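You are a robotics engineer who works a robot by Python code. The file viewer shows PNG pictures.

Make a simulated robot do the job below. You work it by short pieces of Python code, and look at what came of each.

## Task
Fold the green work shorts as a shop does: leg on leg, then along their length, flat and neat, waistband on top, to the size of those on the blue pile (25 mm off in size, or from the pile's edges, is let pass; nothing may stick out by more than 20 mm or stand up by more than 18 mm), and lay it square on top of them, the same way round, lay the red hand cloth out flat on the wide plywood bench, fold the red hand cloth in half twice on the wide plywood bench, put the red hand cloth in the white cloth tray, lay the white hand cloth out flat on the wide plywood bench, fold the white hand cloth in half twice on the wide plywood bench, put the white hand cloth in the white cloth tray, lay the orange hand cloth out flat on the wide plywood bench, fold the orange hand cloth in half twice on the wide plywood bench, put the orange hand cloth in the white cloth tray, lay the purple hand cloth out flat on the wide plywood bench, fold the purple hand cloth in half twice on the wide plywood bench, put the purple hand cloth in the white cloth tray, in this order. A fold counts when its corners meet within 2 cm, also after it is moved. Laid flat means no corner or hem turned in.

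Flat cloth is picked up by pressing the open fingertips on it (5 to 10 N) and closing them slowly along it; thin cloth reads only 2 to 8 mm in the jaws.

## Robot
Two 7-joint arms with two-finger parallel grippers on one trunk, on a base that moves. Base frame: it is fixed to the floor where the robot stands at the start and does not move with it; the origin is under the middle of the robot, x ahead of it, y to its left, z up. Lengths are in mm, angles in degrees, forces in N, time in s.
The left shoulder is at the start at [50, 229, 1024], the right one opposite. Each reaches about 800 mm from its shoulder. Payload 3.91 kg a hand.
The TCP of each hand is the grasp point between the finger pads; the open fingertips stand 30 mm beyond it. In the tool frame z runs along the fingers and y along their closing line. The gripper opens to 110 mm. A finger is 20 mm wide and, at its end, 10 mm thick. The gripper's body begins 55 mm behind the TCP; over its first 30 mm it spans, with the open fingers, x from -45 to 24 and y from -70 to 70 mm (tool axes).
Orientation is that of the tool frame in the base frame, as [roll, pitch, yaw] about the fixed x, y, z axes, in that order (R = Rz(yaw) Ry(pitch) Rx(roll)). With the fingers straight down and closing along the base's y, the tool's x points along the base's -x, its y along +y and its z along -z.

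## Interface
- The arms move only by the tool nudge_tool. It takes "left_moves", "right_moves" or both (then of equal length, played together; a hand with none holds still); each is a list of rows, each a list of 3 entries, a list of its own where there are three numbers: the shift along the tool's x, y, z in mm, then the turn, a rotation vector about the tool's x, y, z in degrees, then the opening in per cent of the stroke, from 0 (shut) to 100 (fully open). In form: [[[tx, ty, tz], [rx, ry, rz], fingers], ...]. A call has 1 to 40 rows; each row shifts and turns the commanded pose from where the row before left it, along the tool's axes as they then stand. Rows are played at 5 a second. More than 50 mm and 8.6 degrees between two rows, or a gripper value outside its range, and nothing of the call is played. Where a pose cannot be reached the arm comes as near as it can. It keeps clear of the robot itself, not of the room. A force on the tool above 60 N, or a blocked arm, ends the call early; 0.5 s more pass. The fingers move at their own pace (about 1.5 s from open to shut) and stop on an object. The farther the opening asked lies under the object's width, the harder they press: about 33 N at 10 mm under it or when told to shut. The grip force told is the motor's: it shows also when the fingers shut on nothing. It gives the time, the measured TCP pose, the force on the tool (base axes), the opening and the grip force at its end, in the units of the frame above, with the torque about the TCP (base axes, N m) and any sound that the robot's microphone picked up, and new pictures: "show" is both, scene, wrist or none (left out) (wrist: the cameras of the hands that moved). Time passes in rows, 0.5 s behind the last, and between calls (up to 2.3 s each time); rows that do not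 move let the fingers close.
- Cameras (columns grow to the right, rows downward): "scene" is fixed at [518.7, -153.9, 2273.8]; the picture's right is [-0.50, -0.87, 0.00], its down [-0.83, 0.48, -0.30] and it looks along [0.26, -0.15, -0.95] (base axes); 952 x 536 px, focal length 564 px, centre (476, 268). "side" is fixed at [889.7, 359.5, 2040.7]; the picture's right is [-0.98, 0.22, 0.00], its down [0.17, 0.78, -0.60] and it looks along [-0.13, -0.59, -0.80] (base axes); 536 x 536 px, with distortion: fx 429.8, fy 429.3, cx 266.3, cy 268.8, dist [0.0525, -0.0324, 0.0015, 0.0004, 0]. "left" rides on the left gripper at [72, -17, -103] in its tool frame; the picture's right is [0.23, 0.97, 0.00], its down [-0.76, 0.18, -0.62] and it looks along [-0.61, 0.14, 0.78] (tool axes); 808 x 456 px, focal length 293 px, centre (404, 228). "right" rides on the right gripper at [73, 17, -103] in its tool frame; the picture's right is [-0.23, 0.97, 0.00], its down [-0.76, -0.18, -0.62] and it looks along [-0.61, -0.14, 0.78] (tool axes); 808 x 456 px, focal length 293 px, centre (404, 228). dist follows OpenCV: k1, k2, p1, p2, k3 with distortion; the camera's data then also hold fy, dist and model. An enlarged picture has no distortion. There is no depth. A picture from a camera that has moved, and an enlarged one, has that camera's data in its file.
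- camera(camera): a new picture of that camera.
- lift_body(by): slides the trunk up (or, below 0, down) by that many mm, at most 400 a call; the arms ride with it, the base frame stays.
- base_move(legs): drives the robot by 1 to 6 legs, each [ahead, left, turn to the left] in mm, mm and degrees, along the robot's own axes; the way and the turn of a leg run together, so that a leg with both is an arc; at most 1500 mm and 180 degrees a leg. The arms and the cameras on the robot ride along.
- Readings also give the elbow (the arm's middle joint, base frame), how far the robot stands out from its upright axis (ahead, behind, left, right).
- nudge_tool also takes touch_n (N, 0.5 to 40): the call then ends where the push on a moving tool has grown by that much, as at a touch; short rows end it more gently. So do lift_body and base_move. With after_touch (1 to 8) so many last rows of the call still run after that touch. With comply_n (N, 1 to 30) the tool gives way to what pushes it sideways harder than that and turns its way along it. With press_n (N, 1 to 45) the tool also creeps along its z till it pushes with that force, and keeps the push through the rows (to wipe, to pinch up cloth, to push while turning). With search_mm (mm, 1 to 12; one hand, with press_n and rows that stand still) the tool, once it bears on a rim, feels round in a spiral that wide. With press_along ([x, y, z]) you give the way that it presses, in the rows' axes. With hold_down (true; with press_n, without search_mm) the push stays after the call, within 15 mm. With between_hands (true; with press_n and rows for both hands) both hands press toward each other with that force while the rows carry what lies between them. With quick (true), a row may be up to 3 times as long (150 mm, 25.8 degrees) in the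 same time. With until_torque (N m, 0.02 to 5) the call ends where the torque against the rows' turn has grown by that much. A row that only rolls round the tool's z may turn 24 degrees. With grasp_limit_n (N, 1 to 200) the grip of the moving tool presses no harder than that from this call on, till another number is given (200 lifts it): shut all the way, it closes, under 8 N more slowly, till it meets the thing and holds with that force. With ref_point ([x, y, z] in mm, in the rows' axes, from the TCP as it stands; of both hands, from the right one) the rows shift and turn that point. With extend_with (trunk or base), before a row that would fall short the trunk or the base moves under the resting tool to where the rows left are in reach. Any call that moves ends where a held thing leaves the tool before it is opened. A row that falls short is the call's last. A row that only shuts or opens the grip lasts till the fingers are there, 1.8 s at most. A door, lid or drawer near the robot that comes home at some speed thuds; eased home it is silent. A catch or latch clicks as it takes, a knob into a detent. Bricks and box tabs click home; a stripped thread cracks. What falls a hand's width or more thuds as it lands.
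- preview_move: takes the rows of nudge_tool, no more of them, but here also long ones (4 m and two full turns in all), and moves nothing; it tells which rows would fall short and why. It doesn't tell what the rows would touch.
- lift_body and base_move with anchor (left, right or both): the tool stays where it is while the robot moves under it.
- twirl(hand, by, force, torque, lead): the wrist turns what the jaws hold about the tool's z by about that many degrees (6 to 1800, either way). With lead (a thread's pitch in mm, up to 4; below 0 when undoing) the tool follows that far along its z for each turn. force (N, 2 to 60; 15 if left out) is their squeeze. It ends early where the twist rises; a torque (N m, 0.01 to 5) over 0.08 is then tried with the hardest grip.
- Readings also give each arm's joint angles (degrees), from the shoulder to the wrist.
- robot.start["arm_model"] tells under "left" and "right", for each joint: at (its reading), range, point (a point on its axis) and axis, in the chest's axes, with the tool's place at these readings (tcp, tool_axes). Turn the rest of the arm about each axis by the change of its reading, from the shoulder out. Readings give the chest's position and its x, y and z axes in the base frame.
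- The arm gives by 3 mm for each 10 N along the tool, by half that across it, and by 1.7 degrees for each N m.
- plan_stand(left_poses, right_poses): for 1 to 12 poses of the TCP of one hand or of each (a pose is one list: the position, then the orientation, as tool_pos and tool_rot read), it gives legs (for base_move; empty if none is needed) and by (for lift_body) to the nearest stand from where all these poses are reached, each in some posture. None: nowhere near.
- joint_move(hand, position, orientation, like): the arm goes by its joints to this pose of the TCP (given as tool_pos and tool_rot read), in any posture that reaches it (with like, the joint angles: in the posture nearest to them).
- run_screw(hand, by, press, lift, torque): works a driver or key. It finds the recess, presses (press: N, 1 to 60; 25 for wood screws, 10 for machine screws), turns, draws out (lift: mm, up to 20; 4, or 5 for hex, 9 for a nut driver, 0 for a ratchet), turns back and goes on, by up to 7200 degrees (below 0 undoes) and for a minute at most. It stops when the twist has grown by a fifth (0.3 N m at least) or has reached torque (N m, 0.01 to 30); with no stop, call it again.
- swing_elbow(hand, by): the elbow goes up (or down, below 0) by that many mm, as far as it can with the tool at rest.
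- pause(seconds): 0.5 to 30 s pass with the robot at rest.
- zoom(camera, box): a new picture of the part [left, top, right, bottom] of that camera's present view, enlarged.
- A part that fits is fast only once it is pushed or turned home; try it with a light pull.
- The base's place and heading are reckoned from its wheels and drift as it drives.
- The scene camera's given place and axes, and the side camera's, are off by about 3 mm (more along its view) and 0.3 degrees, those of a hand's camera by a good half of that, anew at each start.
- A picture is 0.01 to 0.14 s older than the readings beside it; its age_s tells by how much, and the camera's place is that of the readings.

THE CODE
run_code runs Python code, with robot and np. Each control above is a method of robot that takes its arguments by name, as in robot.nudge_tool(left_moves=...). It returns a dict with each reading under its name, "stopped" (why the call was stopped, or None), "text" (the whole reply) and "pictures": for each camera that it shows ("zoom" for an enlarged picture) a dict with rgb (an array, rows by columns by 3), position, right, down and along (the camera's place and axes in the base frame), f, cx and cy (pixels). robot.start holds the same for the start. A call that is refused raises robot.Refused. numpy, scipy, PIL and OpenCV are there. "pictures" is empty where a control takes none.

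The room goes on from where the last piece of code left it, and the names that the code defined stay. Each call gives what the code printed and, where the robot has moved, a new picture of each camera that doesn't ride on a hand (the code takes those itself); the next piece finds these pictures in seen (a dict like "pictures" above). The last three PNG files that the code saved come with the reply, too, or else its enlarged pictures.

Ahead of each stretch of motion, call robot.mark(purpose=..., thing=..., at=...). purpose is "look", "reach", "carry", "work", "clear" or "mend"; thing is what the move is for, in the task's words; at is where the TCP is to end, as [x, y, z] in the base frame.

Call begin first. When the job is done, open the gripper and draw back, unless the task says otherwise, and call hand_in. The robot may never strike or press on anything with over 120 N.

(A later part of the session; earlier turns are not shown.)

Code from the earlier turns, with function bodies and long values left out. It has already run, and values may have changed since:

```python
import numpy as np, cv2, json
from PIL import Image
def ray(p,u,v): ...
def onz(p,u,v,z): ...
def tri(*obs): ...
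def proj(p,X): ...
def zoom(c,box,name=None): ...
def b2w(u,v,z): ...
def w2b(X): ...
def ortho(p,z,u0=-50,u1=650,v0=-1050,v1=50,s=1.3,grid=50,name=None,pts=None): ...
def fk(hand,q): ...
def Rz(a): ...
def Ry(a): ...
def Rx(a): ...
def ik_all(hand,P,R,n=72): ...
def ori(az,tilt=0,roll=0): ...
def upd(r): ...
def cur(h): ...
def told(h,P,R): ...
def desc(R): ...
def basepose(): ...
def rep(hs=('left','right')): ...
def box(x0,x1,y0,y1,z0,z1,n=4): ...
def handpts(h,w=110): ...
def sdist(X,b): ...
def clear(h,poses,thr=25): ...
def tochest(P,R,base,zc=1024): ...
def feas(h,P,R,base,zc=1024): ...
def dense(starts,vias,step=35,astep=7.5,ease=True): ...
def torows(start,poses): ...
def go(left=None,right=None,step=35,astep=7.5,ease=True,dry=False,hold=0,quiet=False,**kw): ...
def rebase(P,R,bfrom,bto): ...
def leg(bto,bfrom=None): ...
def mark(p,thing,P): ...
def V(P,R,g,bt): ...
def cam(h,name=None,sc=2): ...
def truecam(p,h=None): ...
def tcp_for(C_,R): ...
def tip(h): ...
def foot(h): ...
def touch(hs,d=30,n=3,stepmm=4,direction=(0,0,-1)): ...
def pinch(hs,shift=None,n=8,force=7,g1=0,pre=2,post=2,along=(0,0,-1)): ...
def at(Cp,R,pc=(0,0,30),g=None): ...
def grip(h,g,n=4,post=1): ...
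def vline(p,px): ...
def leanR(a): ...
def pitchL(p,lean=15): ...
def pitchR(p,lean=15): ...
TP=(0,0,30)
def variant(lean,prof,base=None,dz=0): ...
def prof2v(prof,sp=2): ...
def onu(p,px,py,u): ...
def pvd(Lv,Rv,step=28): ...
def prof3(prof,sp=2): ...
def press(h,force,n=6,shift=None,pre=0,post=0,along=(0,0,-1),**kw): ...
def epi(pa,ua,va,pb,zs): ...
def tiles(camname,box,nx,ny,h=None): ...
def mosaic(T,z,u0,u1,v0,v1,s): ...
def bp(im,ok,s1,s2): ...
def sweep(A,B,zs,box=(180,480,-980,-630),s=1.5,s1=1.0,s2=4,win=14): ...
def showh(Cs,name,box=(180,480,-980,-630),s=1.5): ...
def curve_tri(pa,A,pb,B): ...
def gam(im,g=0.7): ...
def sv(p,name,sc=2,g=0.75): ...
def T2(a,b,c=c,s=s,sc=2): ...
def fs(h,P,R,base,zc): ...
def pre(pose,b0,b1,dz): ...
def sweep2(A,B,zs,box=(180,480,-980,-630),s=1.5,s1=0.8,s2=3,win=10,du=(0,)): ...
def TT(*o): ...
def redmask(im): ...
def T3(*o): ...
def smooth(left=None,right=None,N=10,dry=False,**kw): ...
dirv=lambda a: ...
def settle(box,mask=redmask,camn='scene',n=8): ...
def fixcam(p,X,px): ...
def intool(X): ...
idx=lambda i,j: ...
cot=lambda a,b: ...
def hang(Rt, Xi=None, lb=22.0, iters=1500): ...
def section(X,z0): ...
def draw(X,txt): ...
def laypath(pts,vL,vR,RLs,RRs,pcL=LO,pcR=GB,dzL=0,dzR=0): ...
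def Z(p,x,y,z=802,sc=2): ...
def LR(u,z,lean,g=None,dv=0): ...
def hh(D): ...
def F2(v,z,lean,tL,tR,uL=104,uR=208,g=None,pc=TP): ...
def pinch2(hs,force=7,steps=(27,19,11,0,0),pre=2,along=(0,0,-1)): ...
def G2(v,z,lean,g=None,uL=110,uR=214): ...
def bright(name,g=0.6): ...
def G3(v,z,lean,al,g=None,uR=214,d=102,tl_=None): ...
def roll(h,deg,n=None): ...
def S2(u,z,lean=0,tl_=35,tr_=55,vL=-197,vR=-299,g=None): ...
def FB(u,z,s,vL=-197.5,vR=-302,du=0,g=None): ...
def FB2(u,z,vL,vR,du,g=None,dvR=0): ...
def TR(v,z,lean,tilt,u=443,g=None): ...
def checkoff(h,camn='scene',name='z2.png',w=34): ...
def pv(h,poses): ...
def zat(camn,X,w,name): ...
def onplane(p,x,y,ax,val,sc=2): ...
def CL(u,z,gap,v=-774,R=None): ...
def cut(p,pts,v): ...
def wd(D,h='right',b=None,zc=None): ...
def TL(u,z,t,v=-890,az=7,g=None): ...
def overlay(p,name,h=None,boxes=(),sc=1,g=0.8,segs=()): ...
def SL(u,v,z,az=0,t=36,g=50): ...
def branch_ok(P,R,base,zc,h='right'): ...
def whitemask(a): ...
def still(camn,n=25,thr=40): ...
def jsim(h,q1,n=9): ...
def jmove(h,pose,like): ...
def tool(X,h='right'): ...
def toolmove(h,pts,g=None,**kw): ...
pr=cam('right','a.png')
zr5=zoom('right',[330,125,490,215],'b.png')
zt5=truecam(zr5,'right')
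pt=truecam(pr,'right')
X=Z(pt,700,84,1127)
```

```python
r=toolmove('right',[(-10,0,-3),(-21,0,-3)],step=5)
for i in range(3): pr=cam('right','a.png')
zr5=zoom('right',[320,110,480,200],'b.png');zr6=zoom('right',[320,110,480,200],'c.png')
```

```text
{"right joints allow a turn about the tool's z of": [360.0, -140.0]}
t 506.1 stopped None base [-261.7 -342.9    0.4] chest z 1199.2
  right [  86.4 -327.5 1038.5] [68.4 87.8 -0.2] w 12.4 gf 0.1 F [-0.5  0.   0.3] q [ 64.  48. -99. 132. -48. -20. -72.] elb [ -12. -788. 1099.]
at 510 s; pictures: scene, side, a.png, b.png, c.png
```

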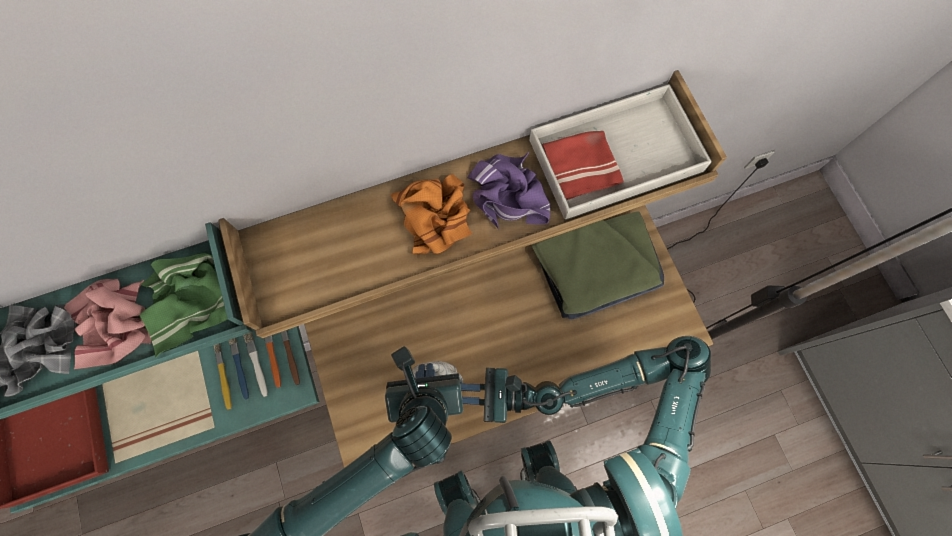

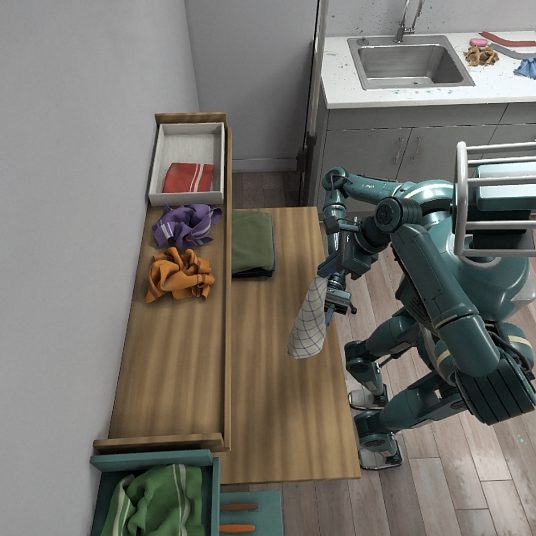

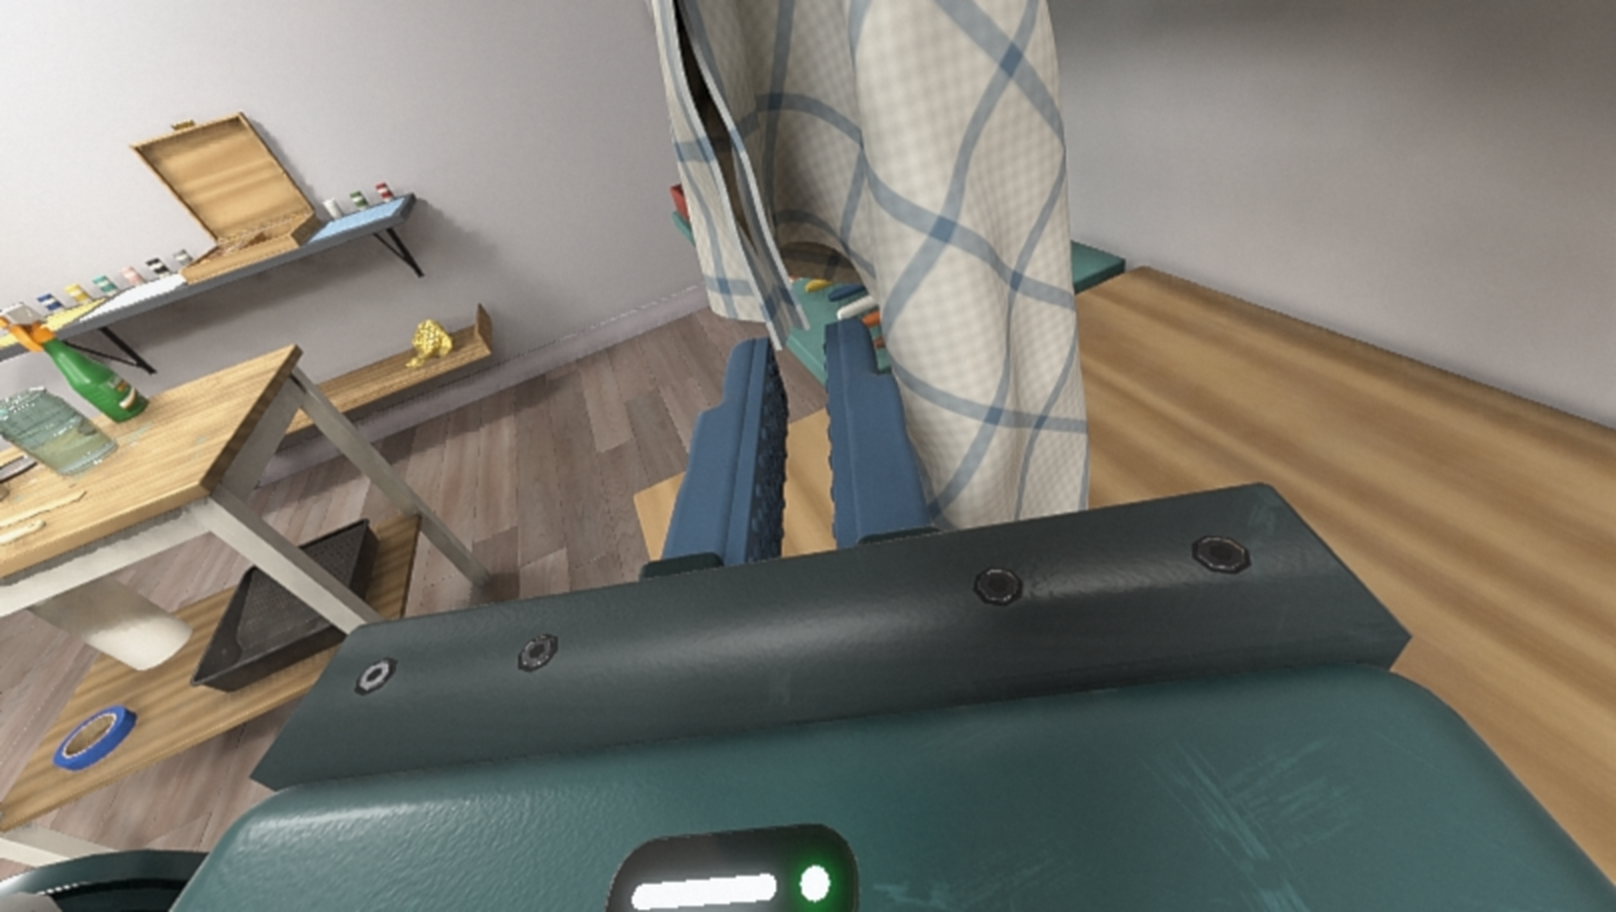

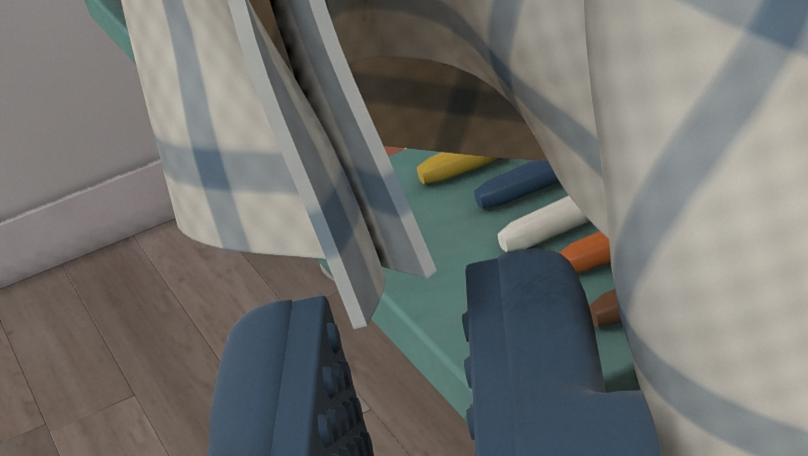

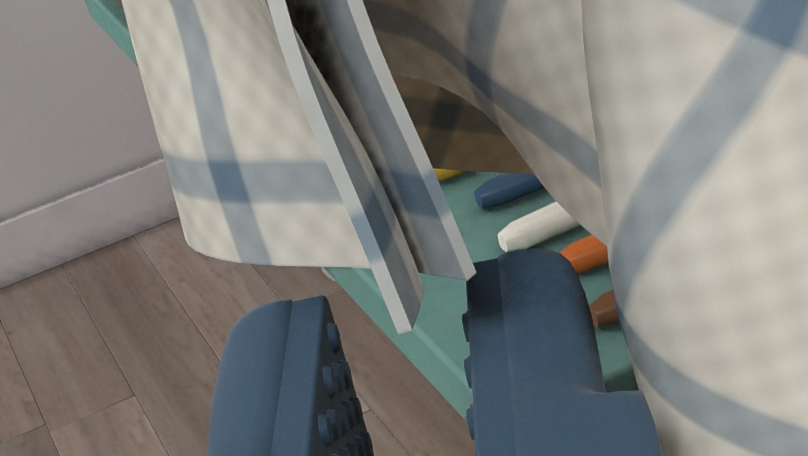

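```python
def rest(camn,box,n=30):
    ts=[]
    for i in range(n):
        r_=robot.zoom(camera=camn,box=[float(x) for x in box]);t_=r_.get('time');ts.append(t_)
        a=cv2.GaussianBlur(r_['pictures']['zoom']['rgb'].astype(np.float32).mean(2),(9,9),0);a/=a.mean()
        if i>0:
            d=int((np.abs(a-prev)>0.15).sum());print(d,end=' ')
            if d<30: break
        prev=a
    return r_['pictures']['zoom']
zr5=rest('right',[320,110,480,200]);Image.fromarray(zr5['rgb']).save('b.png')
```

```text
0
at 510 s; pictures: b.png
```

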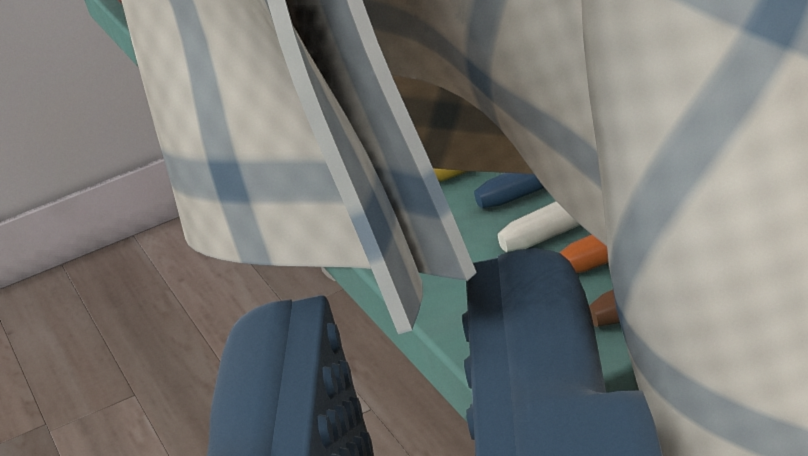

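```python
ims=[]
for i in range(4):
    upd(robot.pause(seconds=0.7 if i else 2));z_=zoom('right',[320,110,480,200]);ims.append(z_['rgb'][150:400,200:600])
Image.fromarray(np.vstack([np.hstack(ims[:2]),np.hstack(ims[2:])])).save('a.png');zr5=z_;Image.fromarray(z_['rgb']).save('b.png')
```

```text
at 515 s; pictures: scene, side, a.png, b.png
```

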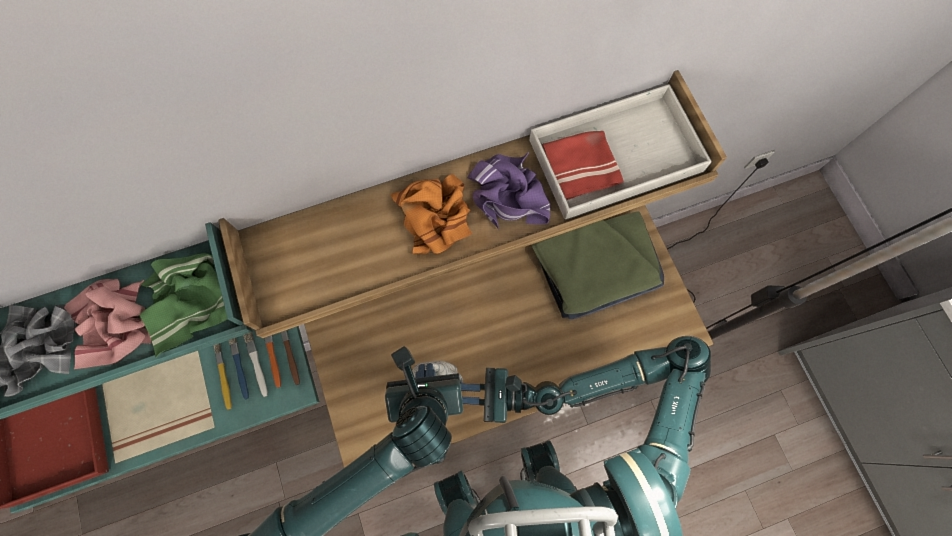

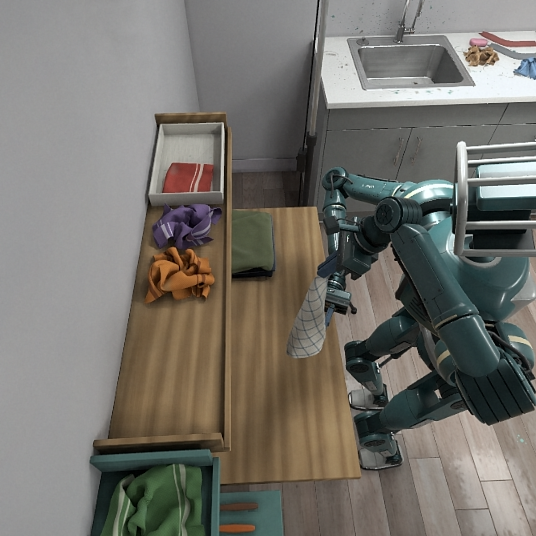

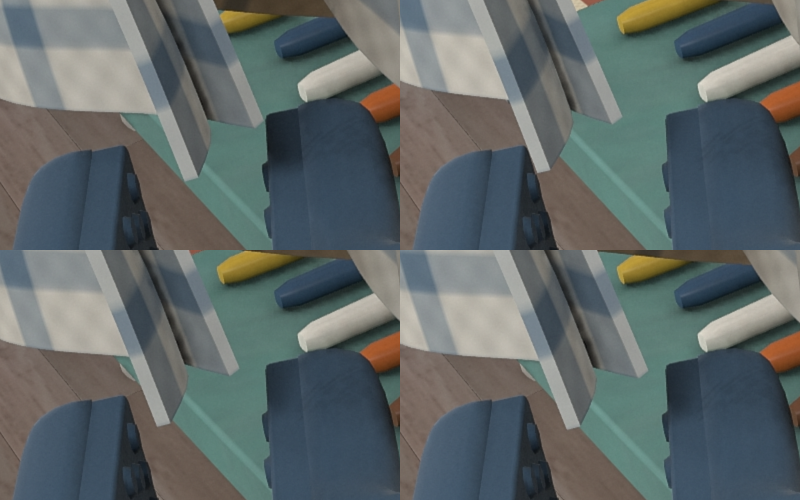

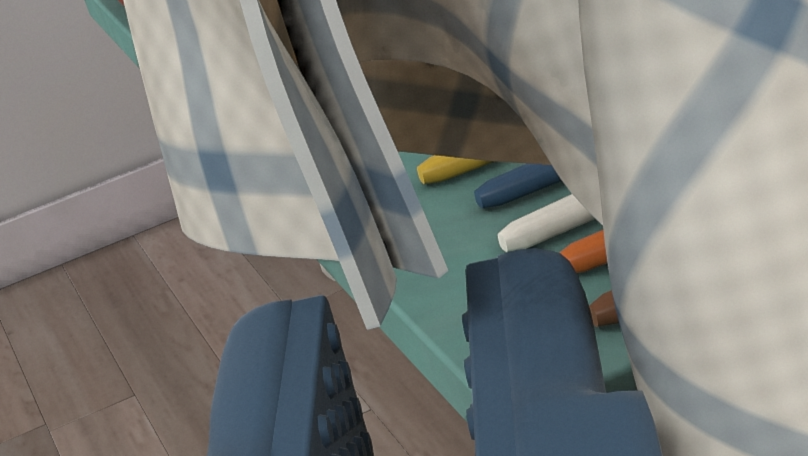

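```python
zt5=truecam(zr5,'right')
for nm,q,z in[('B',(442,275),1057),('Btouch',(393,268),1057),('D',(371,327),1056),('Dbulge',(394,283),1056),('Dback',(330,258),1055),('Dfar',(200,245),1053)]:
    X=Z(zt5,*q,z,1);print(nm,X,tool(X))
```

```text
B [  94.8 -319.5 1057. ] [18.7  5.1  9.8]
Btouch [  91.9 -315.1 1057. ] [18.8  0.8 12.8]
D [  87.3 -321.2 1056. ] [17.5 -1.3  5.5]
Dbulge [  91.5 -315.8 1056. ] [17.8  0.7 12. ]
Dback [  89.  -305.1 1055. ] [17.1 -5.6 21.1]
Dfar [  80.1 -287.9 1053. ] [ 15.7 -20.2  33.9]
at 515 s; pictures: none, as the robot has not moved
```

```python
r=toolmove('right',[(3,6.2,-4)],g=7.7,step=3)
ims=[]
for i in range(4):
    z_=zoom('right',[320,110,480,200]);ims.append(z_['rgb'][150:400,200:600])
Image.fromarray(np.vstack([np.hstack(ims[:2]),np.hstack(ims[2:])])).save('a.png');zr5=z_;Image.fromarray(z_['rgb']).save('b.png');pr=cam('right','c.png')
```

```text
{"right joints allow a turn about the tool's z of": [360.0, -140.0]}
t 516.0 stopped None base [-261.7 -342.9    0.4] chest z 1199.2
  right [  90.4 -333.9 1041.6] [68.3 87.8 -0.2] w 9.6 gf 0.1 F [-0.4  0.2  0.4] q [ 64.  49. -97. 132. -48. -19. -71.] elb [ -17. -794. 1101.]
at 516 s; pictures: scene, side, a.png, b.png, c.png
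```

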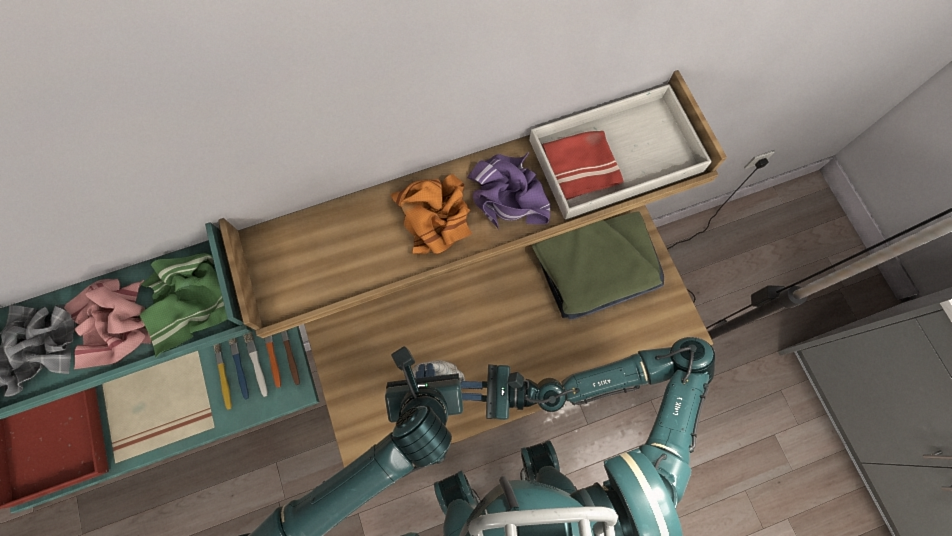

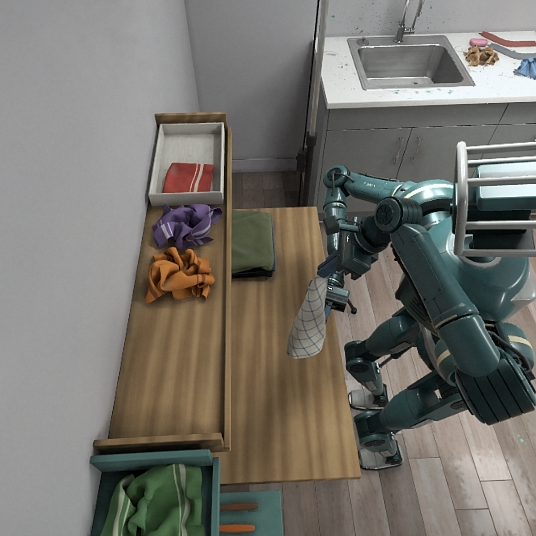

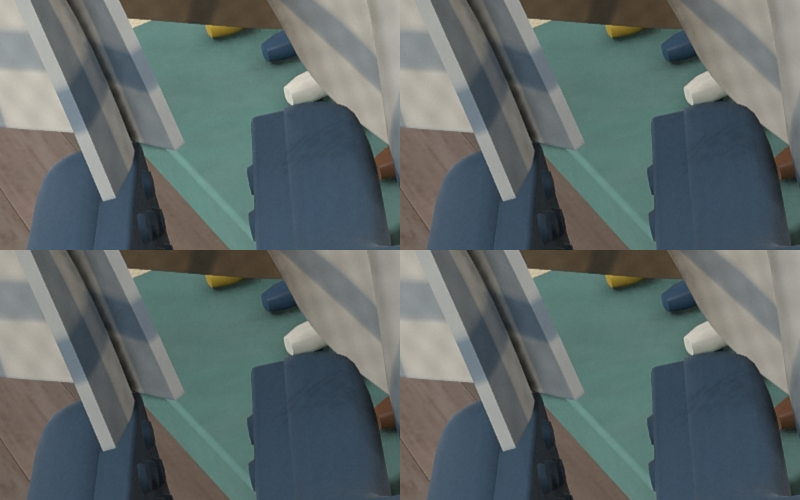

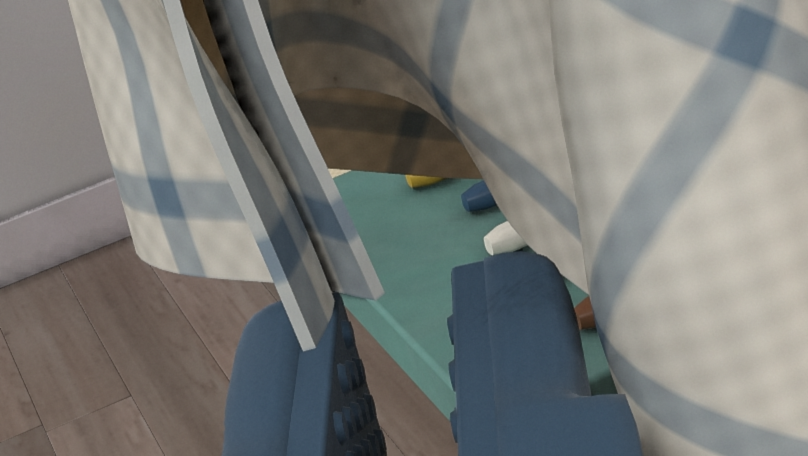

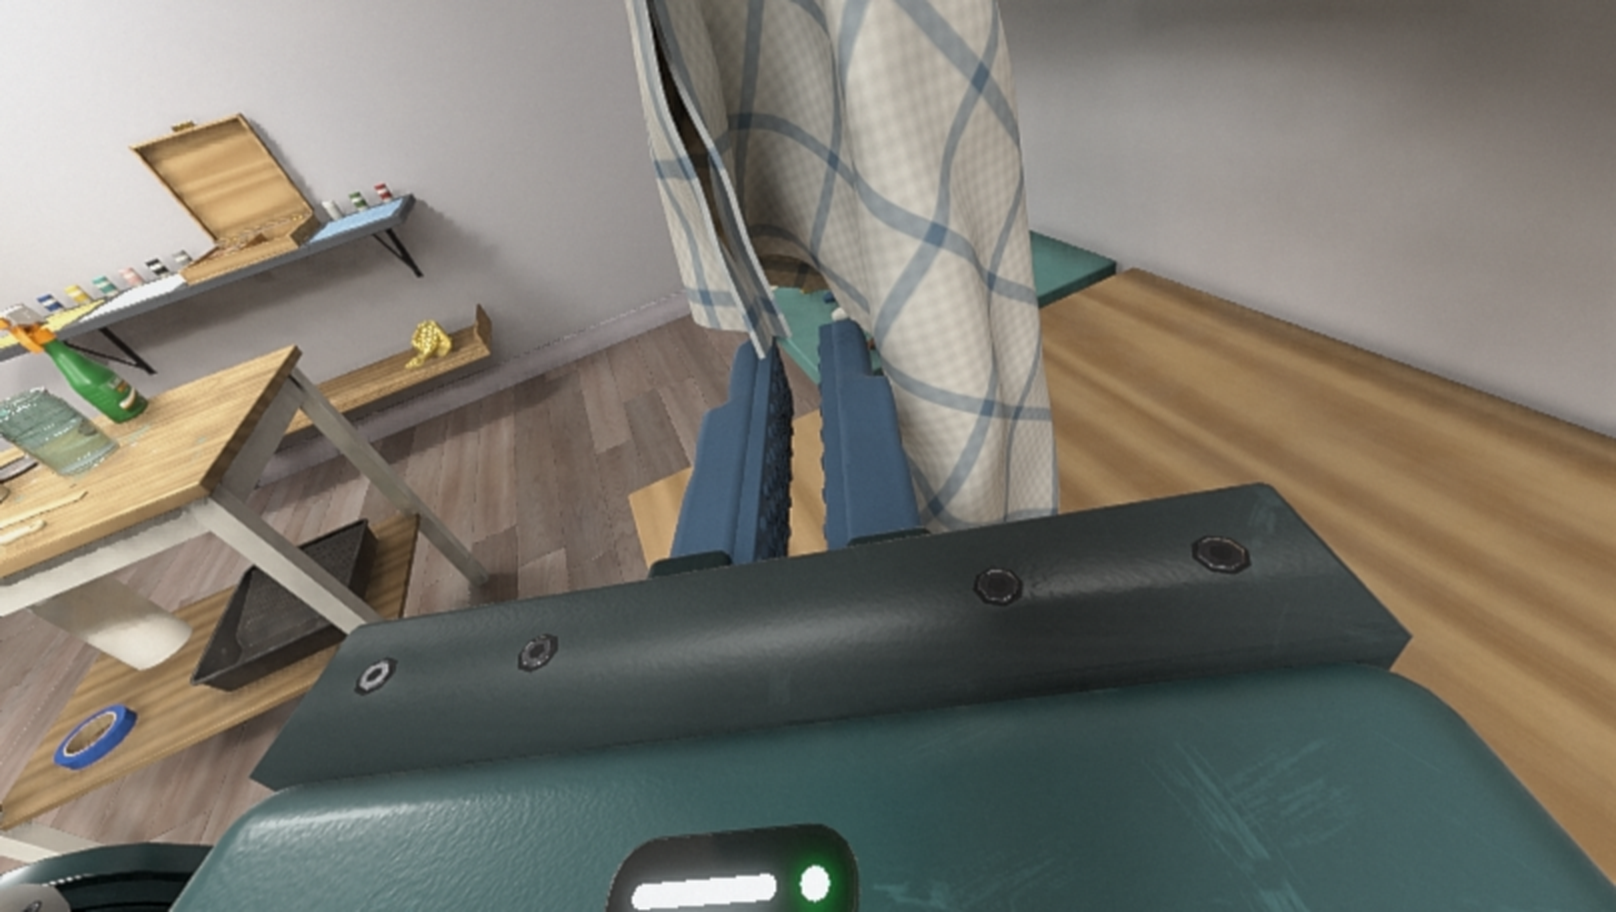

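```python
r=toolmove('right',[(7,-1.3,0),(22,-1.8,0)],step=[4,6])
zr5=zoom('right',[320,110,480,200],'b.png');pr=cam('right','c.png')
```

```text
{"right joints allow a turn about the tool's z of": [360.0, -140.0]}
t 517.5 stopped None base [-261.7 -342.9    0.4] chest z 1199.2
  right [  89.4 -332.  1063.7] [68.4 87.8 -0.2] w 8.8 gf 0.1 F [-0.2  0.2  0.6] q [  70.   49. -100.  134.  -42.  -21.  -74.] elb [  -8. -793. 1121.]
at 518 s; pictures: scene, side, b.png, c.png
```

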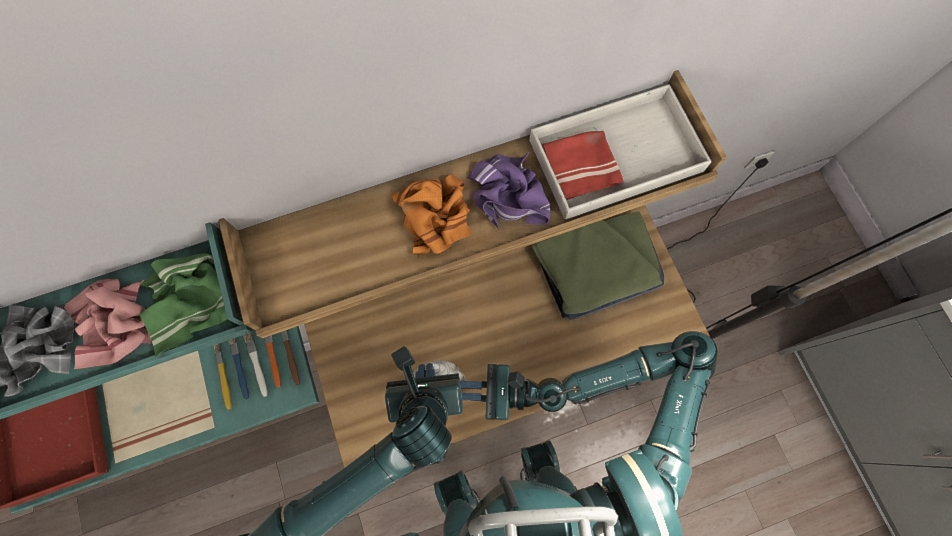

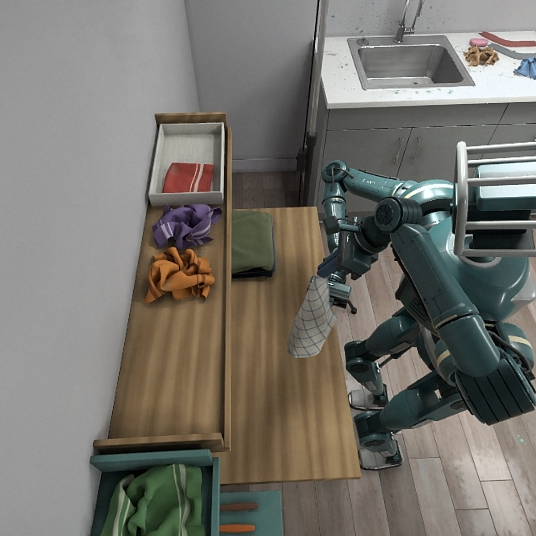

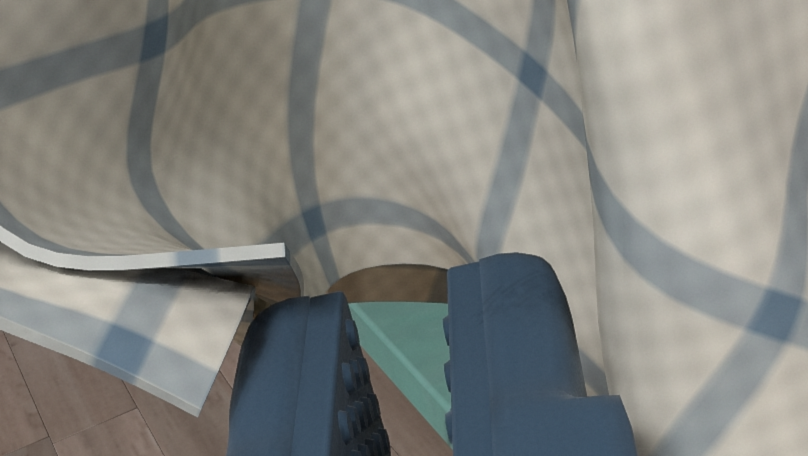

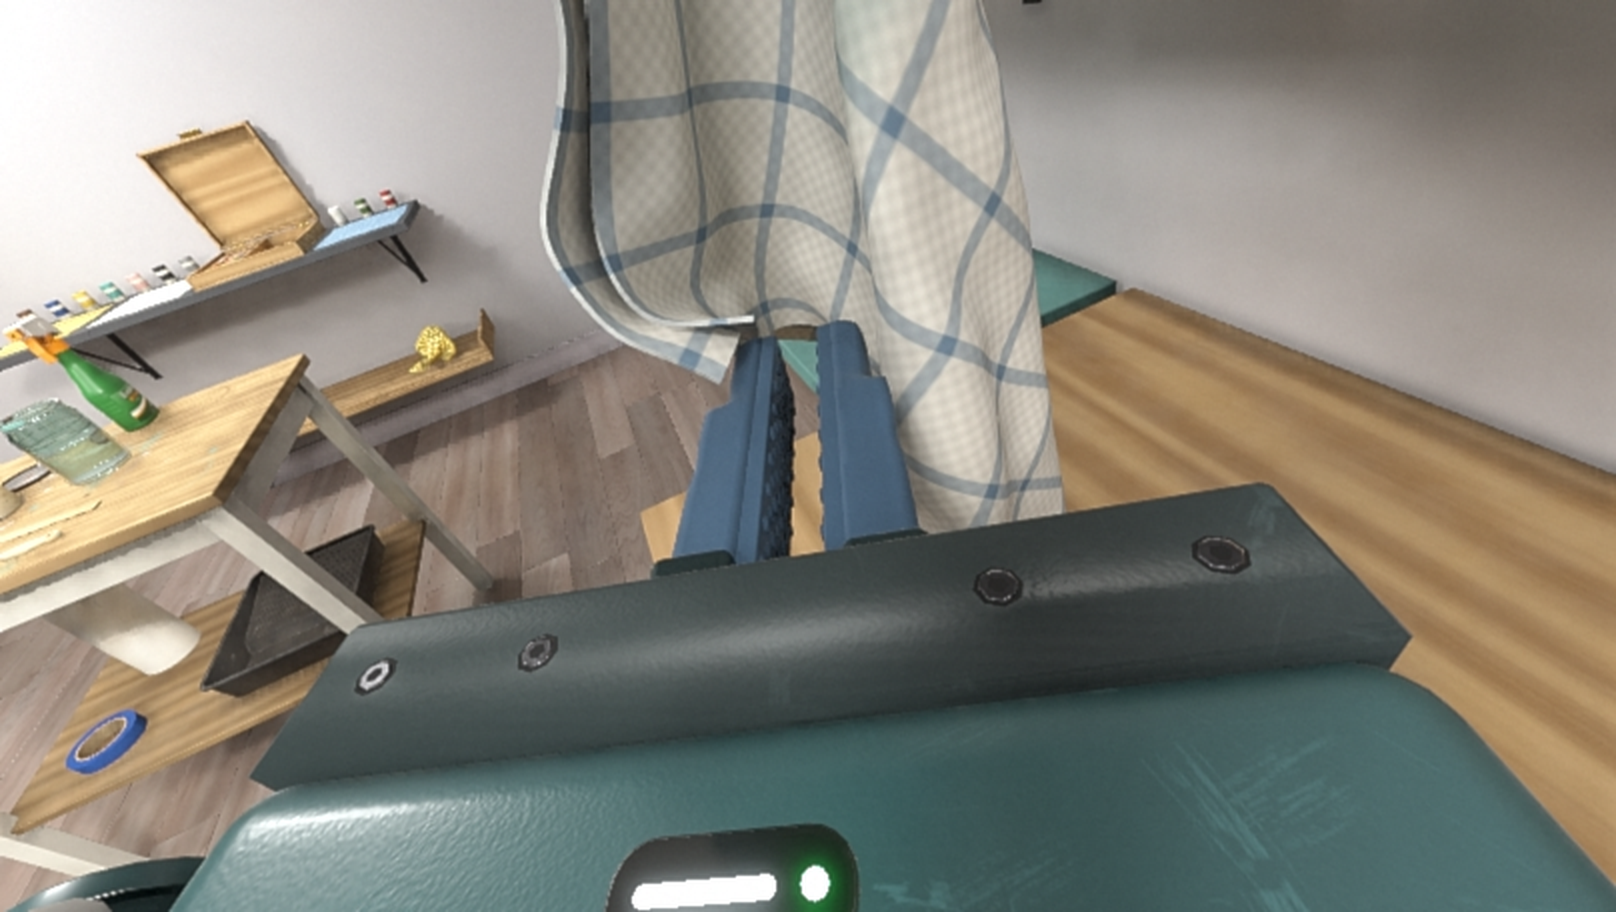

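```python
z1=zat('side',(85,-315,1075),18,'a.png');z2=zat('scene',(75,-320,1075),30,'c.png')
zt5=truecam(zr5,'right')
for nm,q in[('B',(284,250)),('Bhem',(303,290)),('D',(200,412)),('Dlow',(252,293)),('D1',(120,365)),('B1',(197,258))]:
    print(nm,[tool(Z(zt5,*q,z,1)) for z in(1060,1068,1076,1084)])
```

```text
B [array([ -1.1, -18.9,  65.9]), array([  6.2, -15.4,  49.1]), array([ 13.6, -11.9,  32.3]), array([20.9, -8.4, 15.6])]
Bhem [array([ -1.6, -15.8,  54.6]), array([  5.8, -12.6,  38.9]), array([13.2, -9.5, 23.3]), array([20.6, -6.2,  7.6])]
D [array([ -2.4, -26. ,  32.4]), array([  5.1, -21.9,  18.9]), array([ 12.6, -17.7,   5.4]), array([ 20.1, -13.5,  -8.1])]
Dlow [array([ -1.5, -22.2,  56.5]), array([  5.9, -18.4,  40.7]), array([ 13.3, -14.6,  24.8]), array([ 20.7, -10.8,   9. ])]
D1 [array([ -1.8, -37.2,  46. ]), array([  5.6, -32. ,  31.2]), array([ 13. , -26.6,  16.3]), array([ 20.5, -21.4,   1.5])]
B1 [array([ -0.9, -30.5,  68.8]), array([  6.4, -25.8,  51.8]), array([ 13.7, -21.2,  34.8]), array([ 21.1, -16.6,  17.7])]
at 518 s; pictures: a.png, c.png
```

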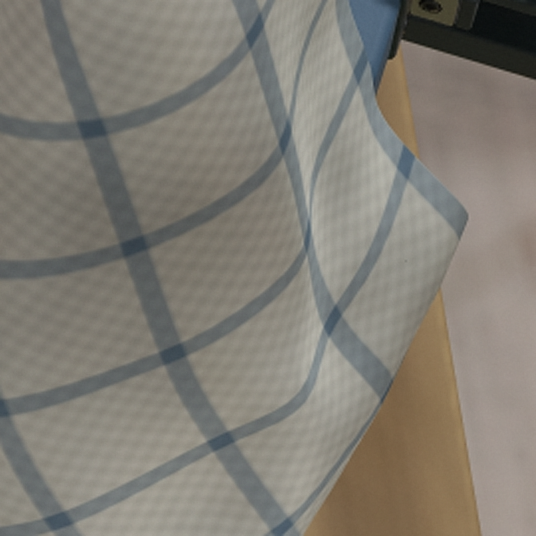

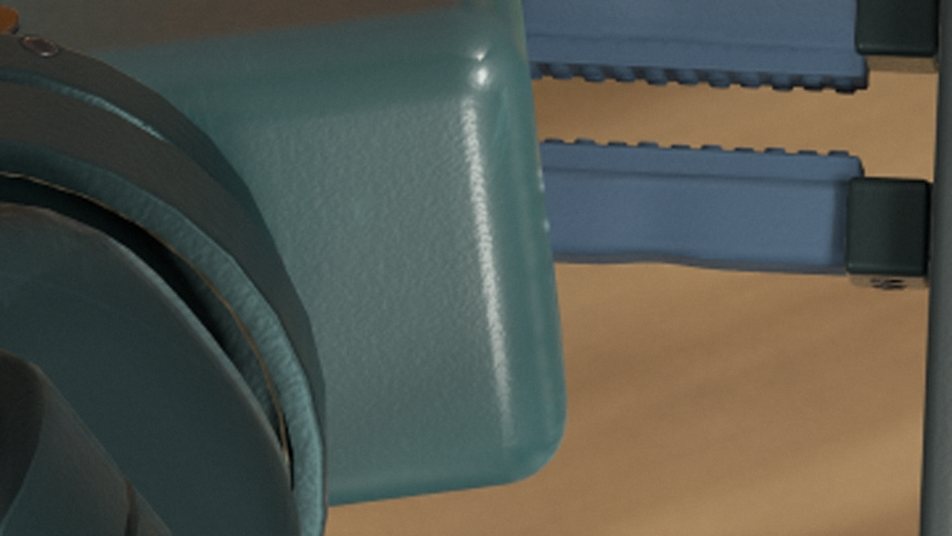

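```python
r=toolmove('right',[(7,4,0)],g=4,step=2.5)
zr5=zoom('right',[290,110,470,212],'b.png');pr=cam('right','c.png')
```

```text
{"right joints allow a turn about the tool's z of": [360.0, -140.0]}
t 519.2 stopped None base [-261.7 -342.9    0.4] chest z 1199.2
  right [  93.  -333.3 1071. ] [68.3 87.8 -0.2] w 5.2 gf 0.0 F [-0.4  0.4  0.4] q [ 72.  49. -99. 134. -40. -20. -73.] elb [  -6. -795. 1128.]
at 520 s; pictures: scene, side, b.png, c.png
```

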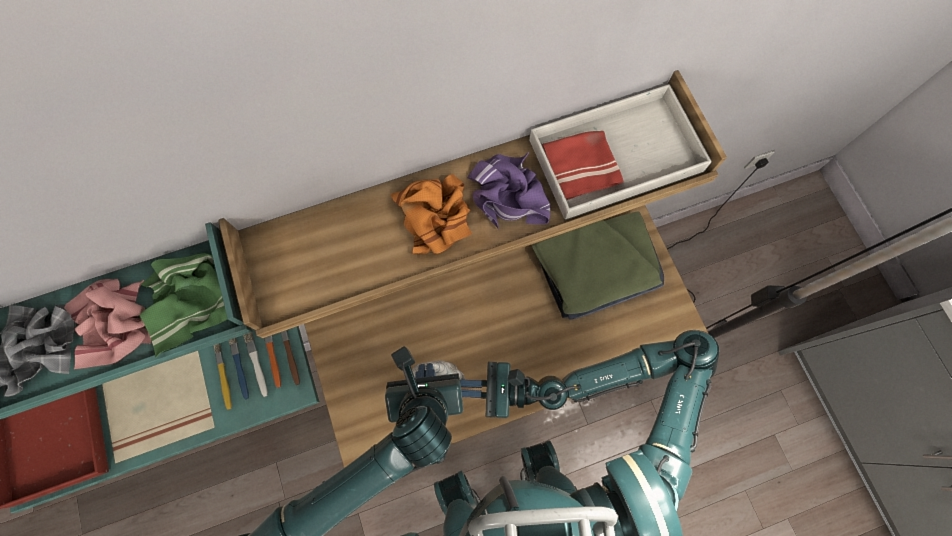

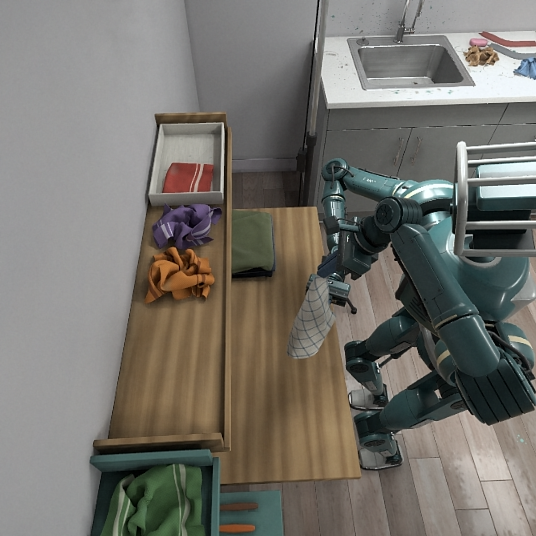

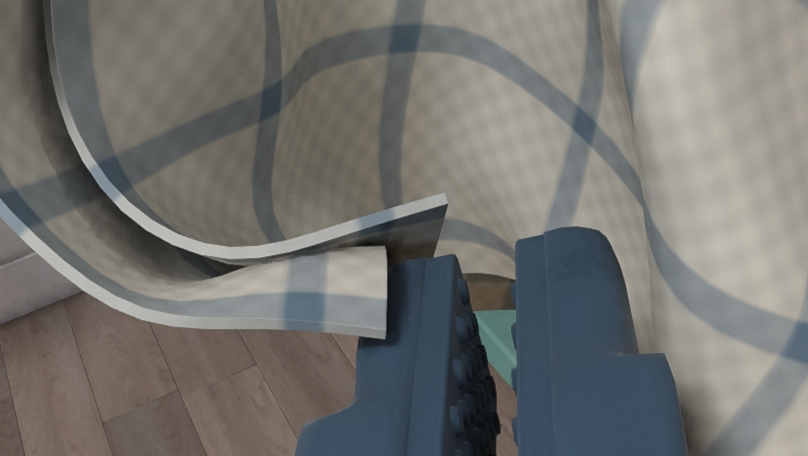

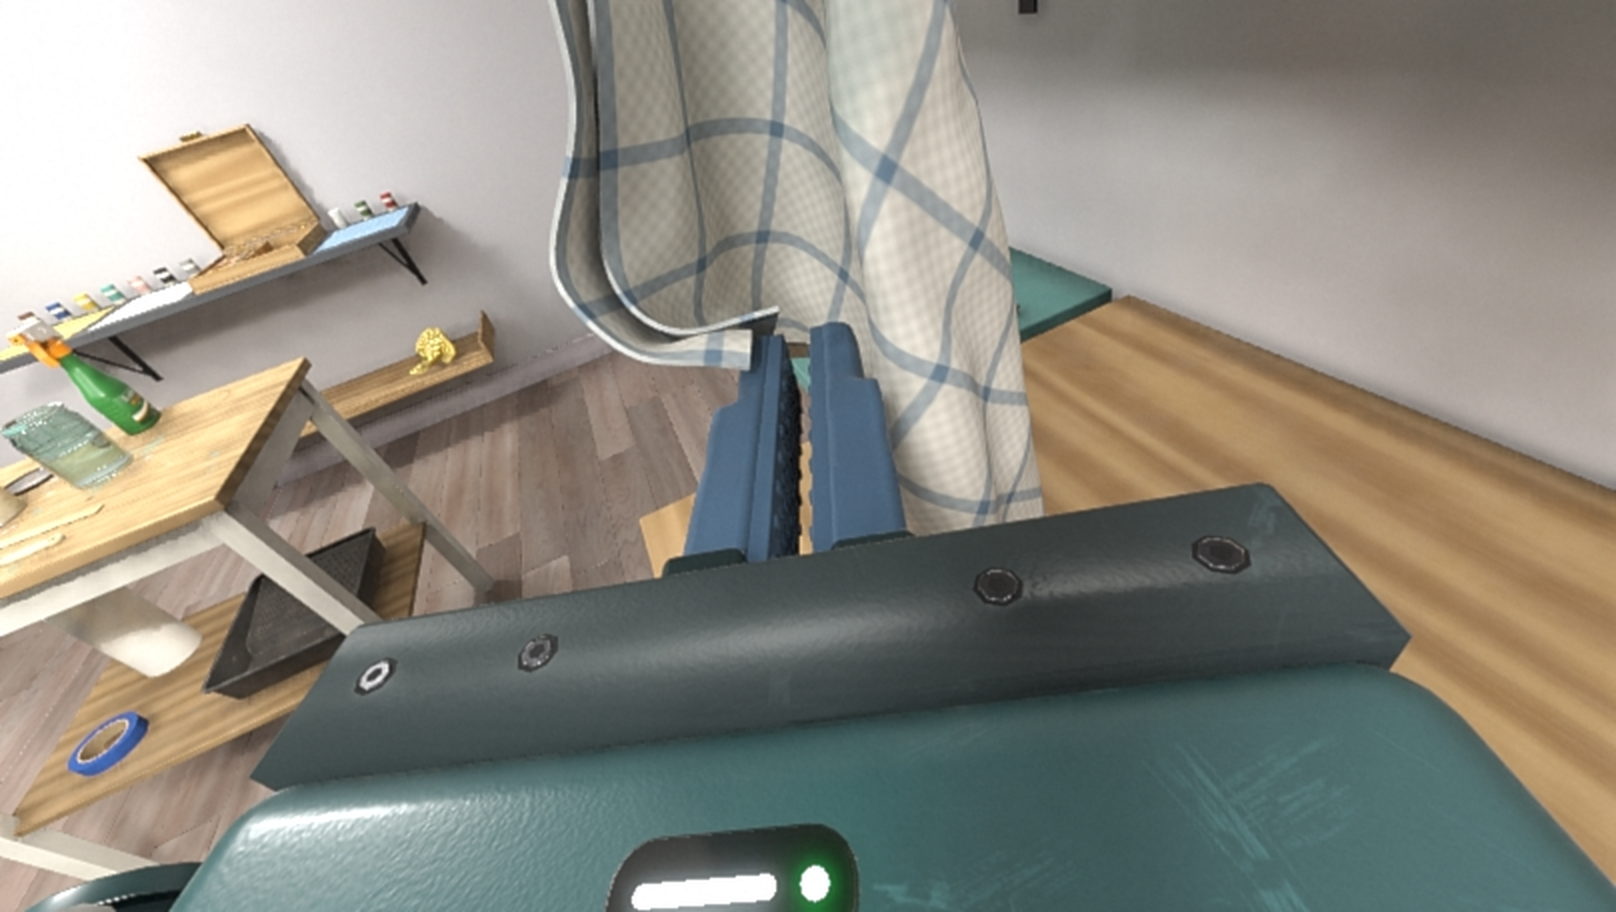

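```python
Rb=ori(80,88);P_,R_=cur('right')
Rv=[(P_+R_@[-14,-4,0],R_,8),(P_+R_@[-31,-7,1],R_,8),at((94.5,-293,1039),Rb,TP,8.5)]
r=go(None,Rv,step=[5,5,6],astep=5)
upd(robot.pause(seconds=2))
ims=[]
for i in range(4):
    if i: upd(robot.pause(seconds=0.5))
    z_=zoom('right',[320,110,480,200]);ims.append(z_['rgb'][130:380,200:600])
Image.fromarray(np.vstack([np.hstack(ims[:2]),np.hstack(ims[2:])])).save('a.png');zr5=z_;Image.fromarray(z_['rgb']).save('b.png');pr=cam('right','c.png')
```

```text
{"right joints allow a turn about the tool's z of": [360.0, -130.0]}
t 522.2 stopped None base [-261.7 -342.9    0.4] chest z 1199.2
  right [  89.6 -322.1 1039.9] [80.  88.1  0.1] w 8.2 gf 0.1 F [-0.5  0.1  0. ] q [ 50.  47. -78. 125. -58.   5. -65.] elb [ -35. -785. 1055.]
at 526 s; pictures: scene, side, a.png, b.png, c.png
```

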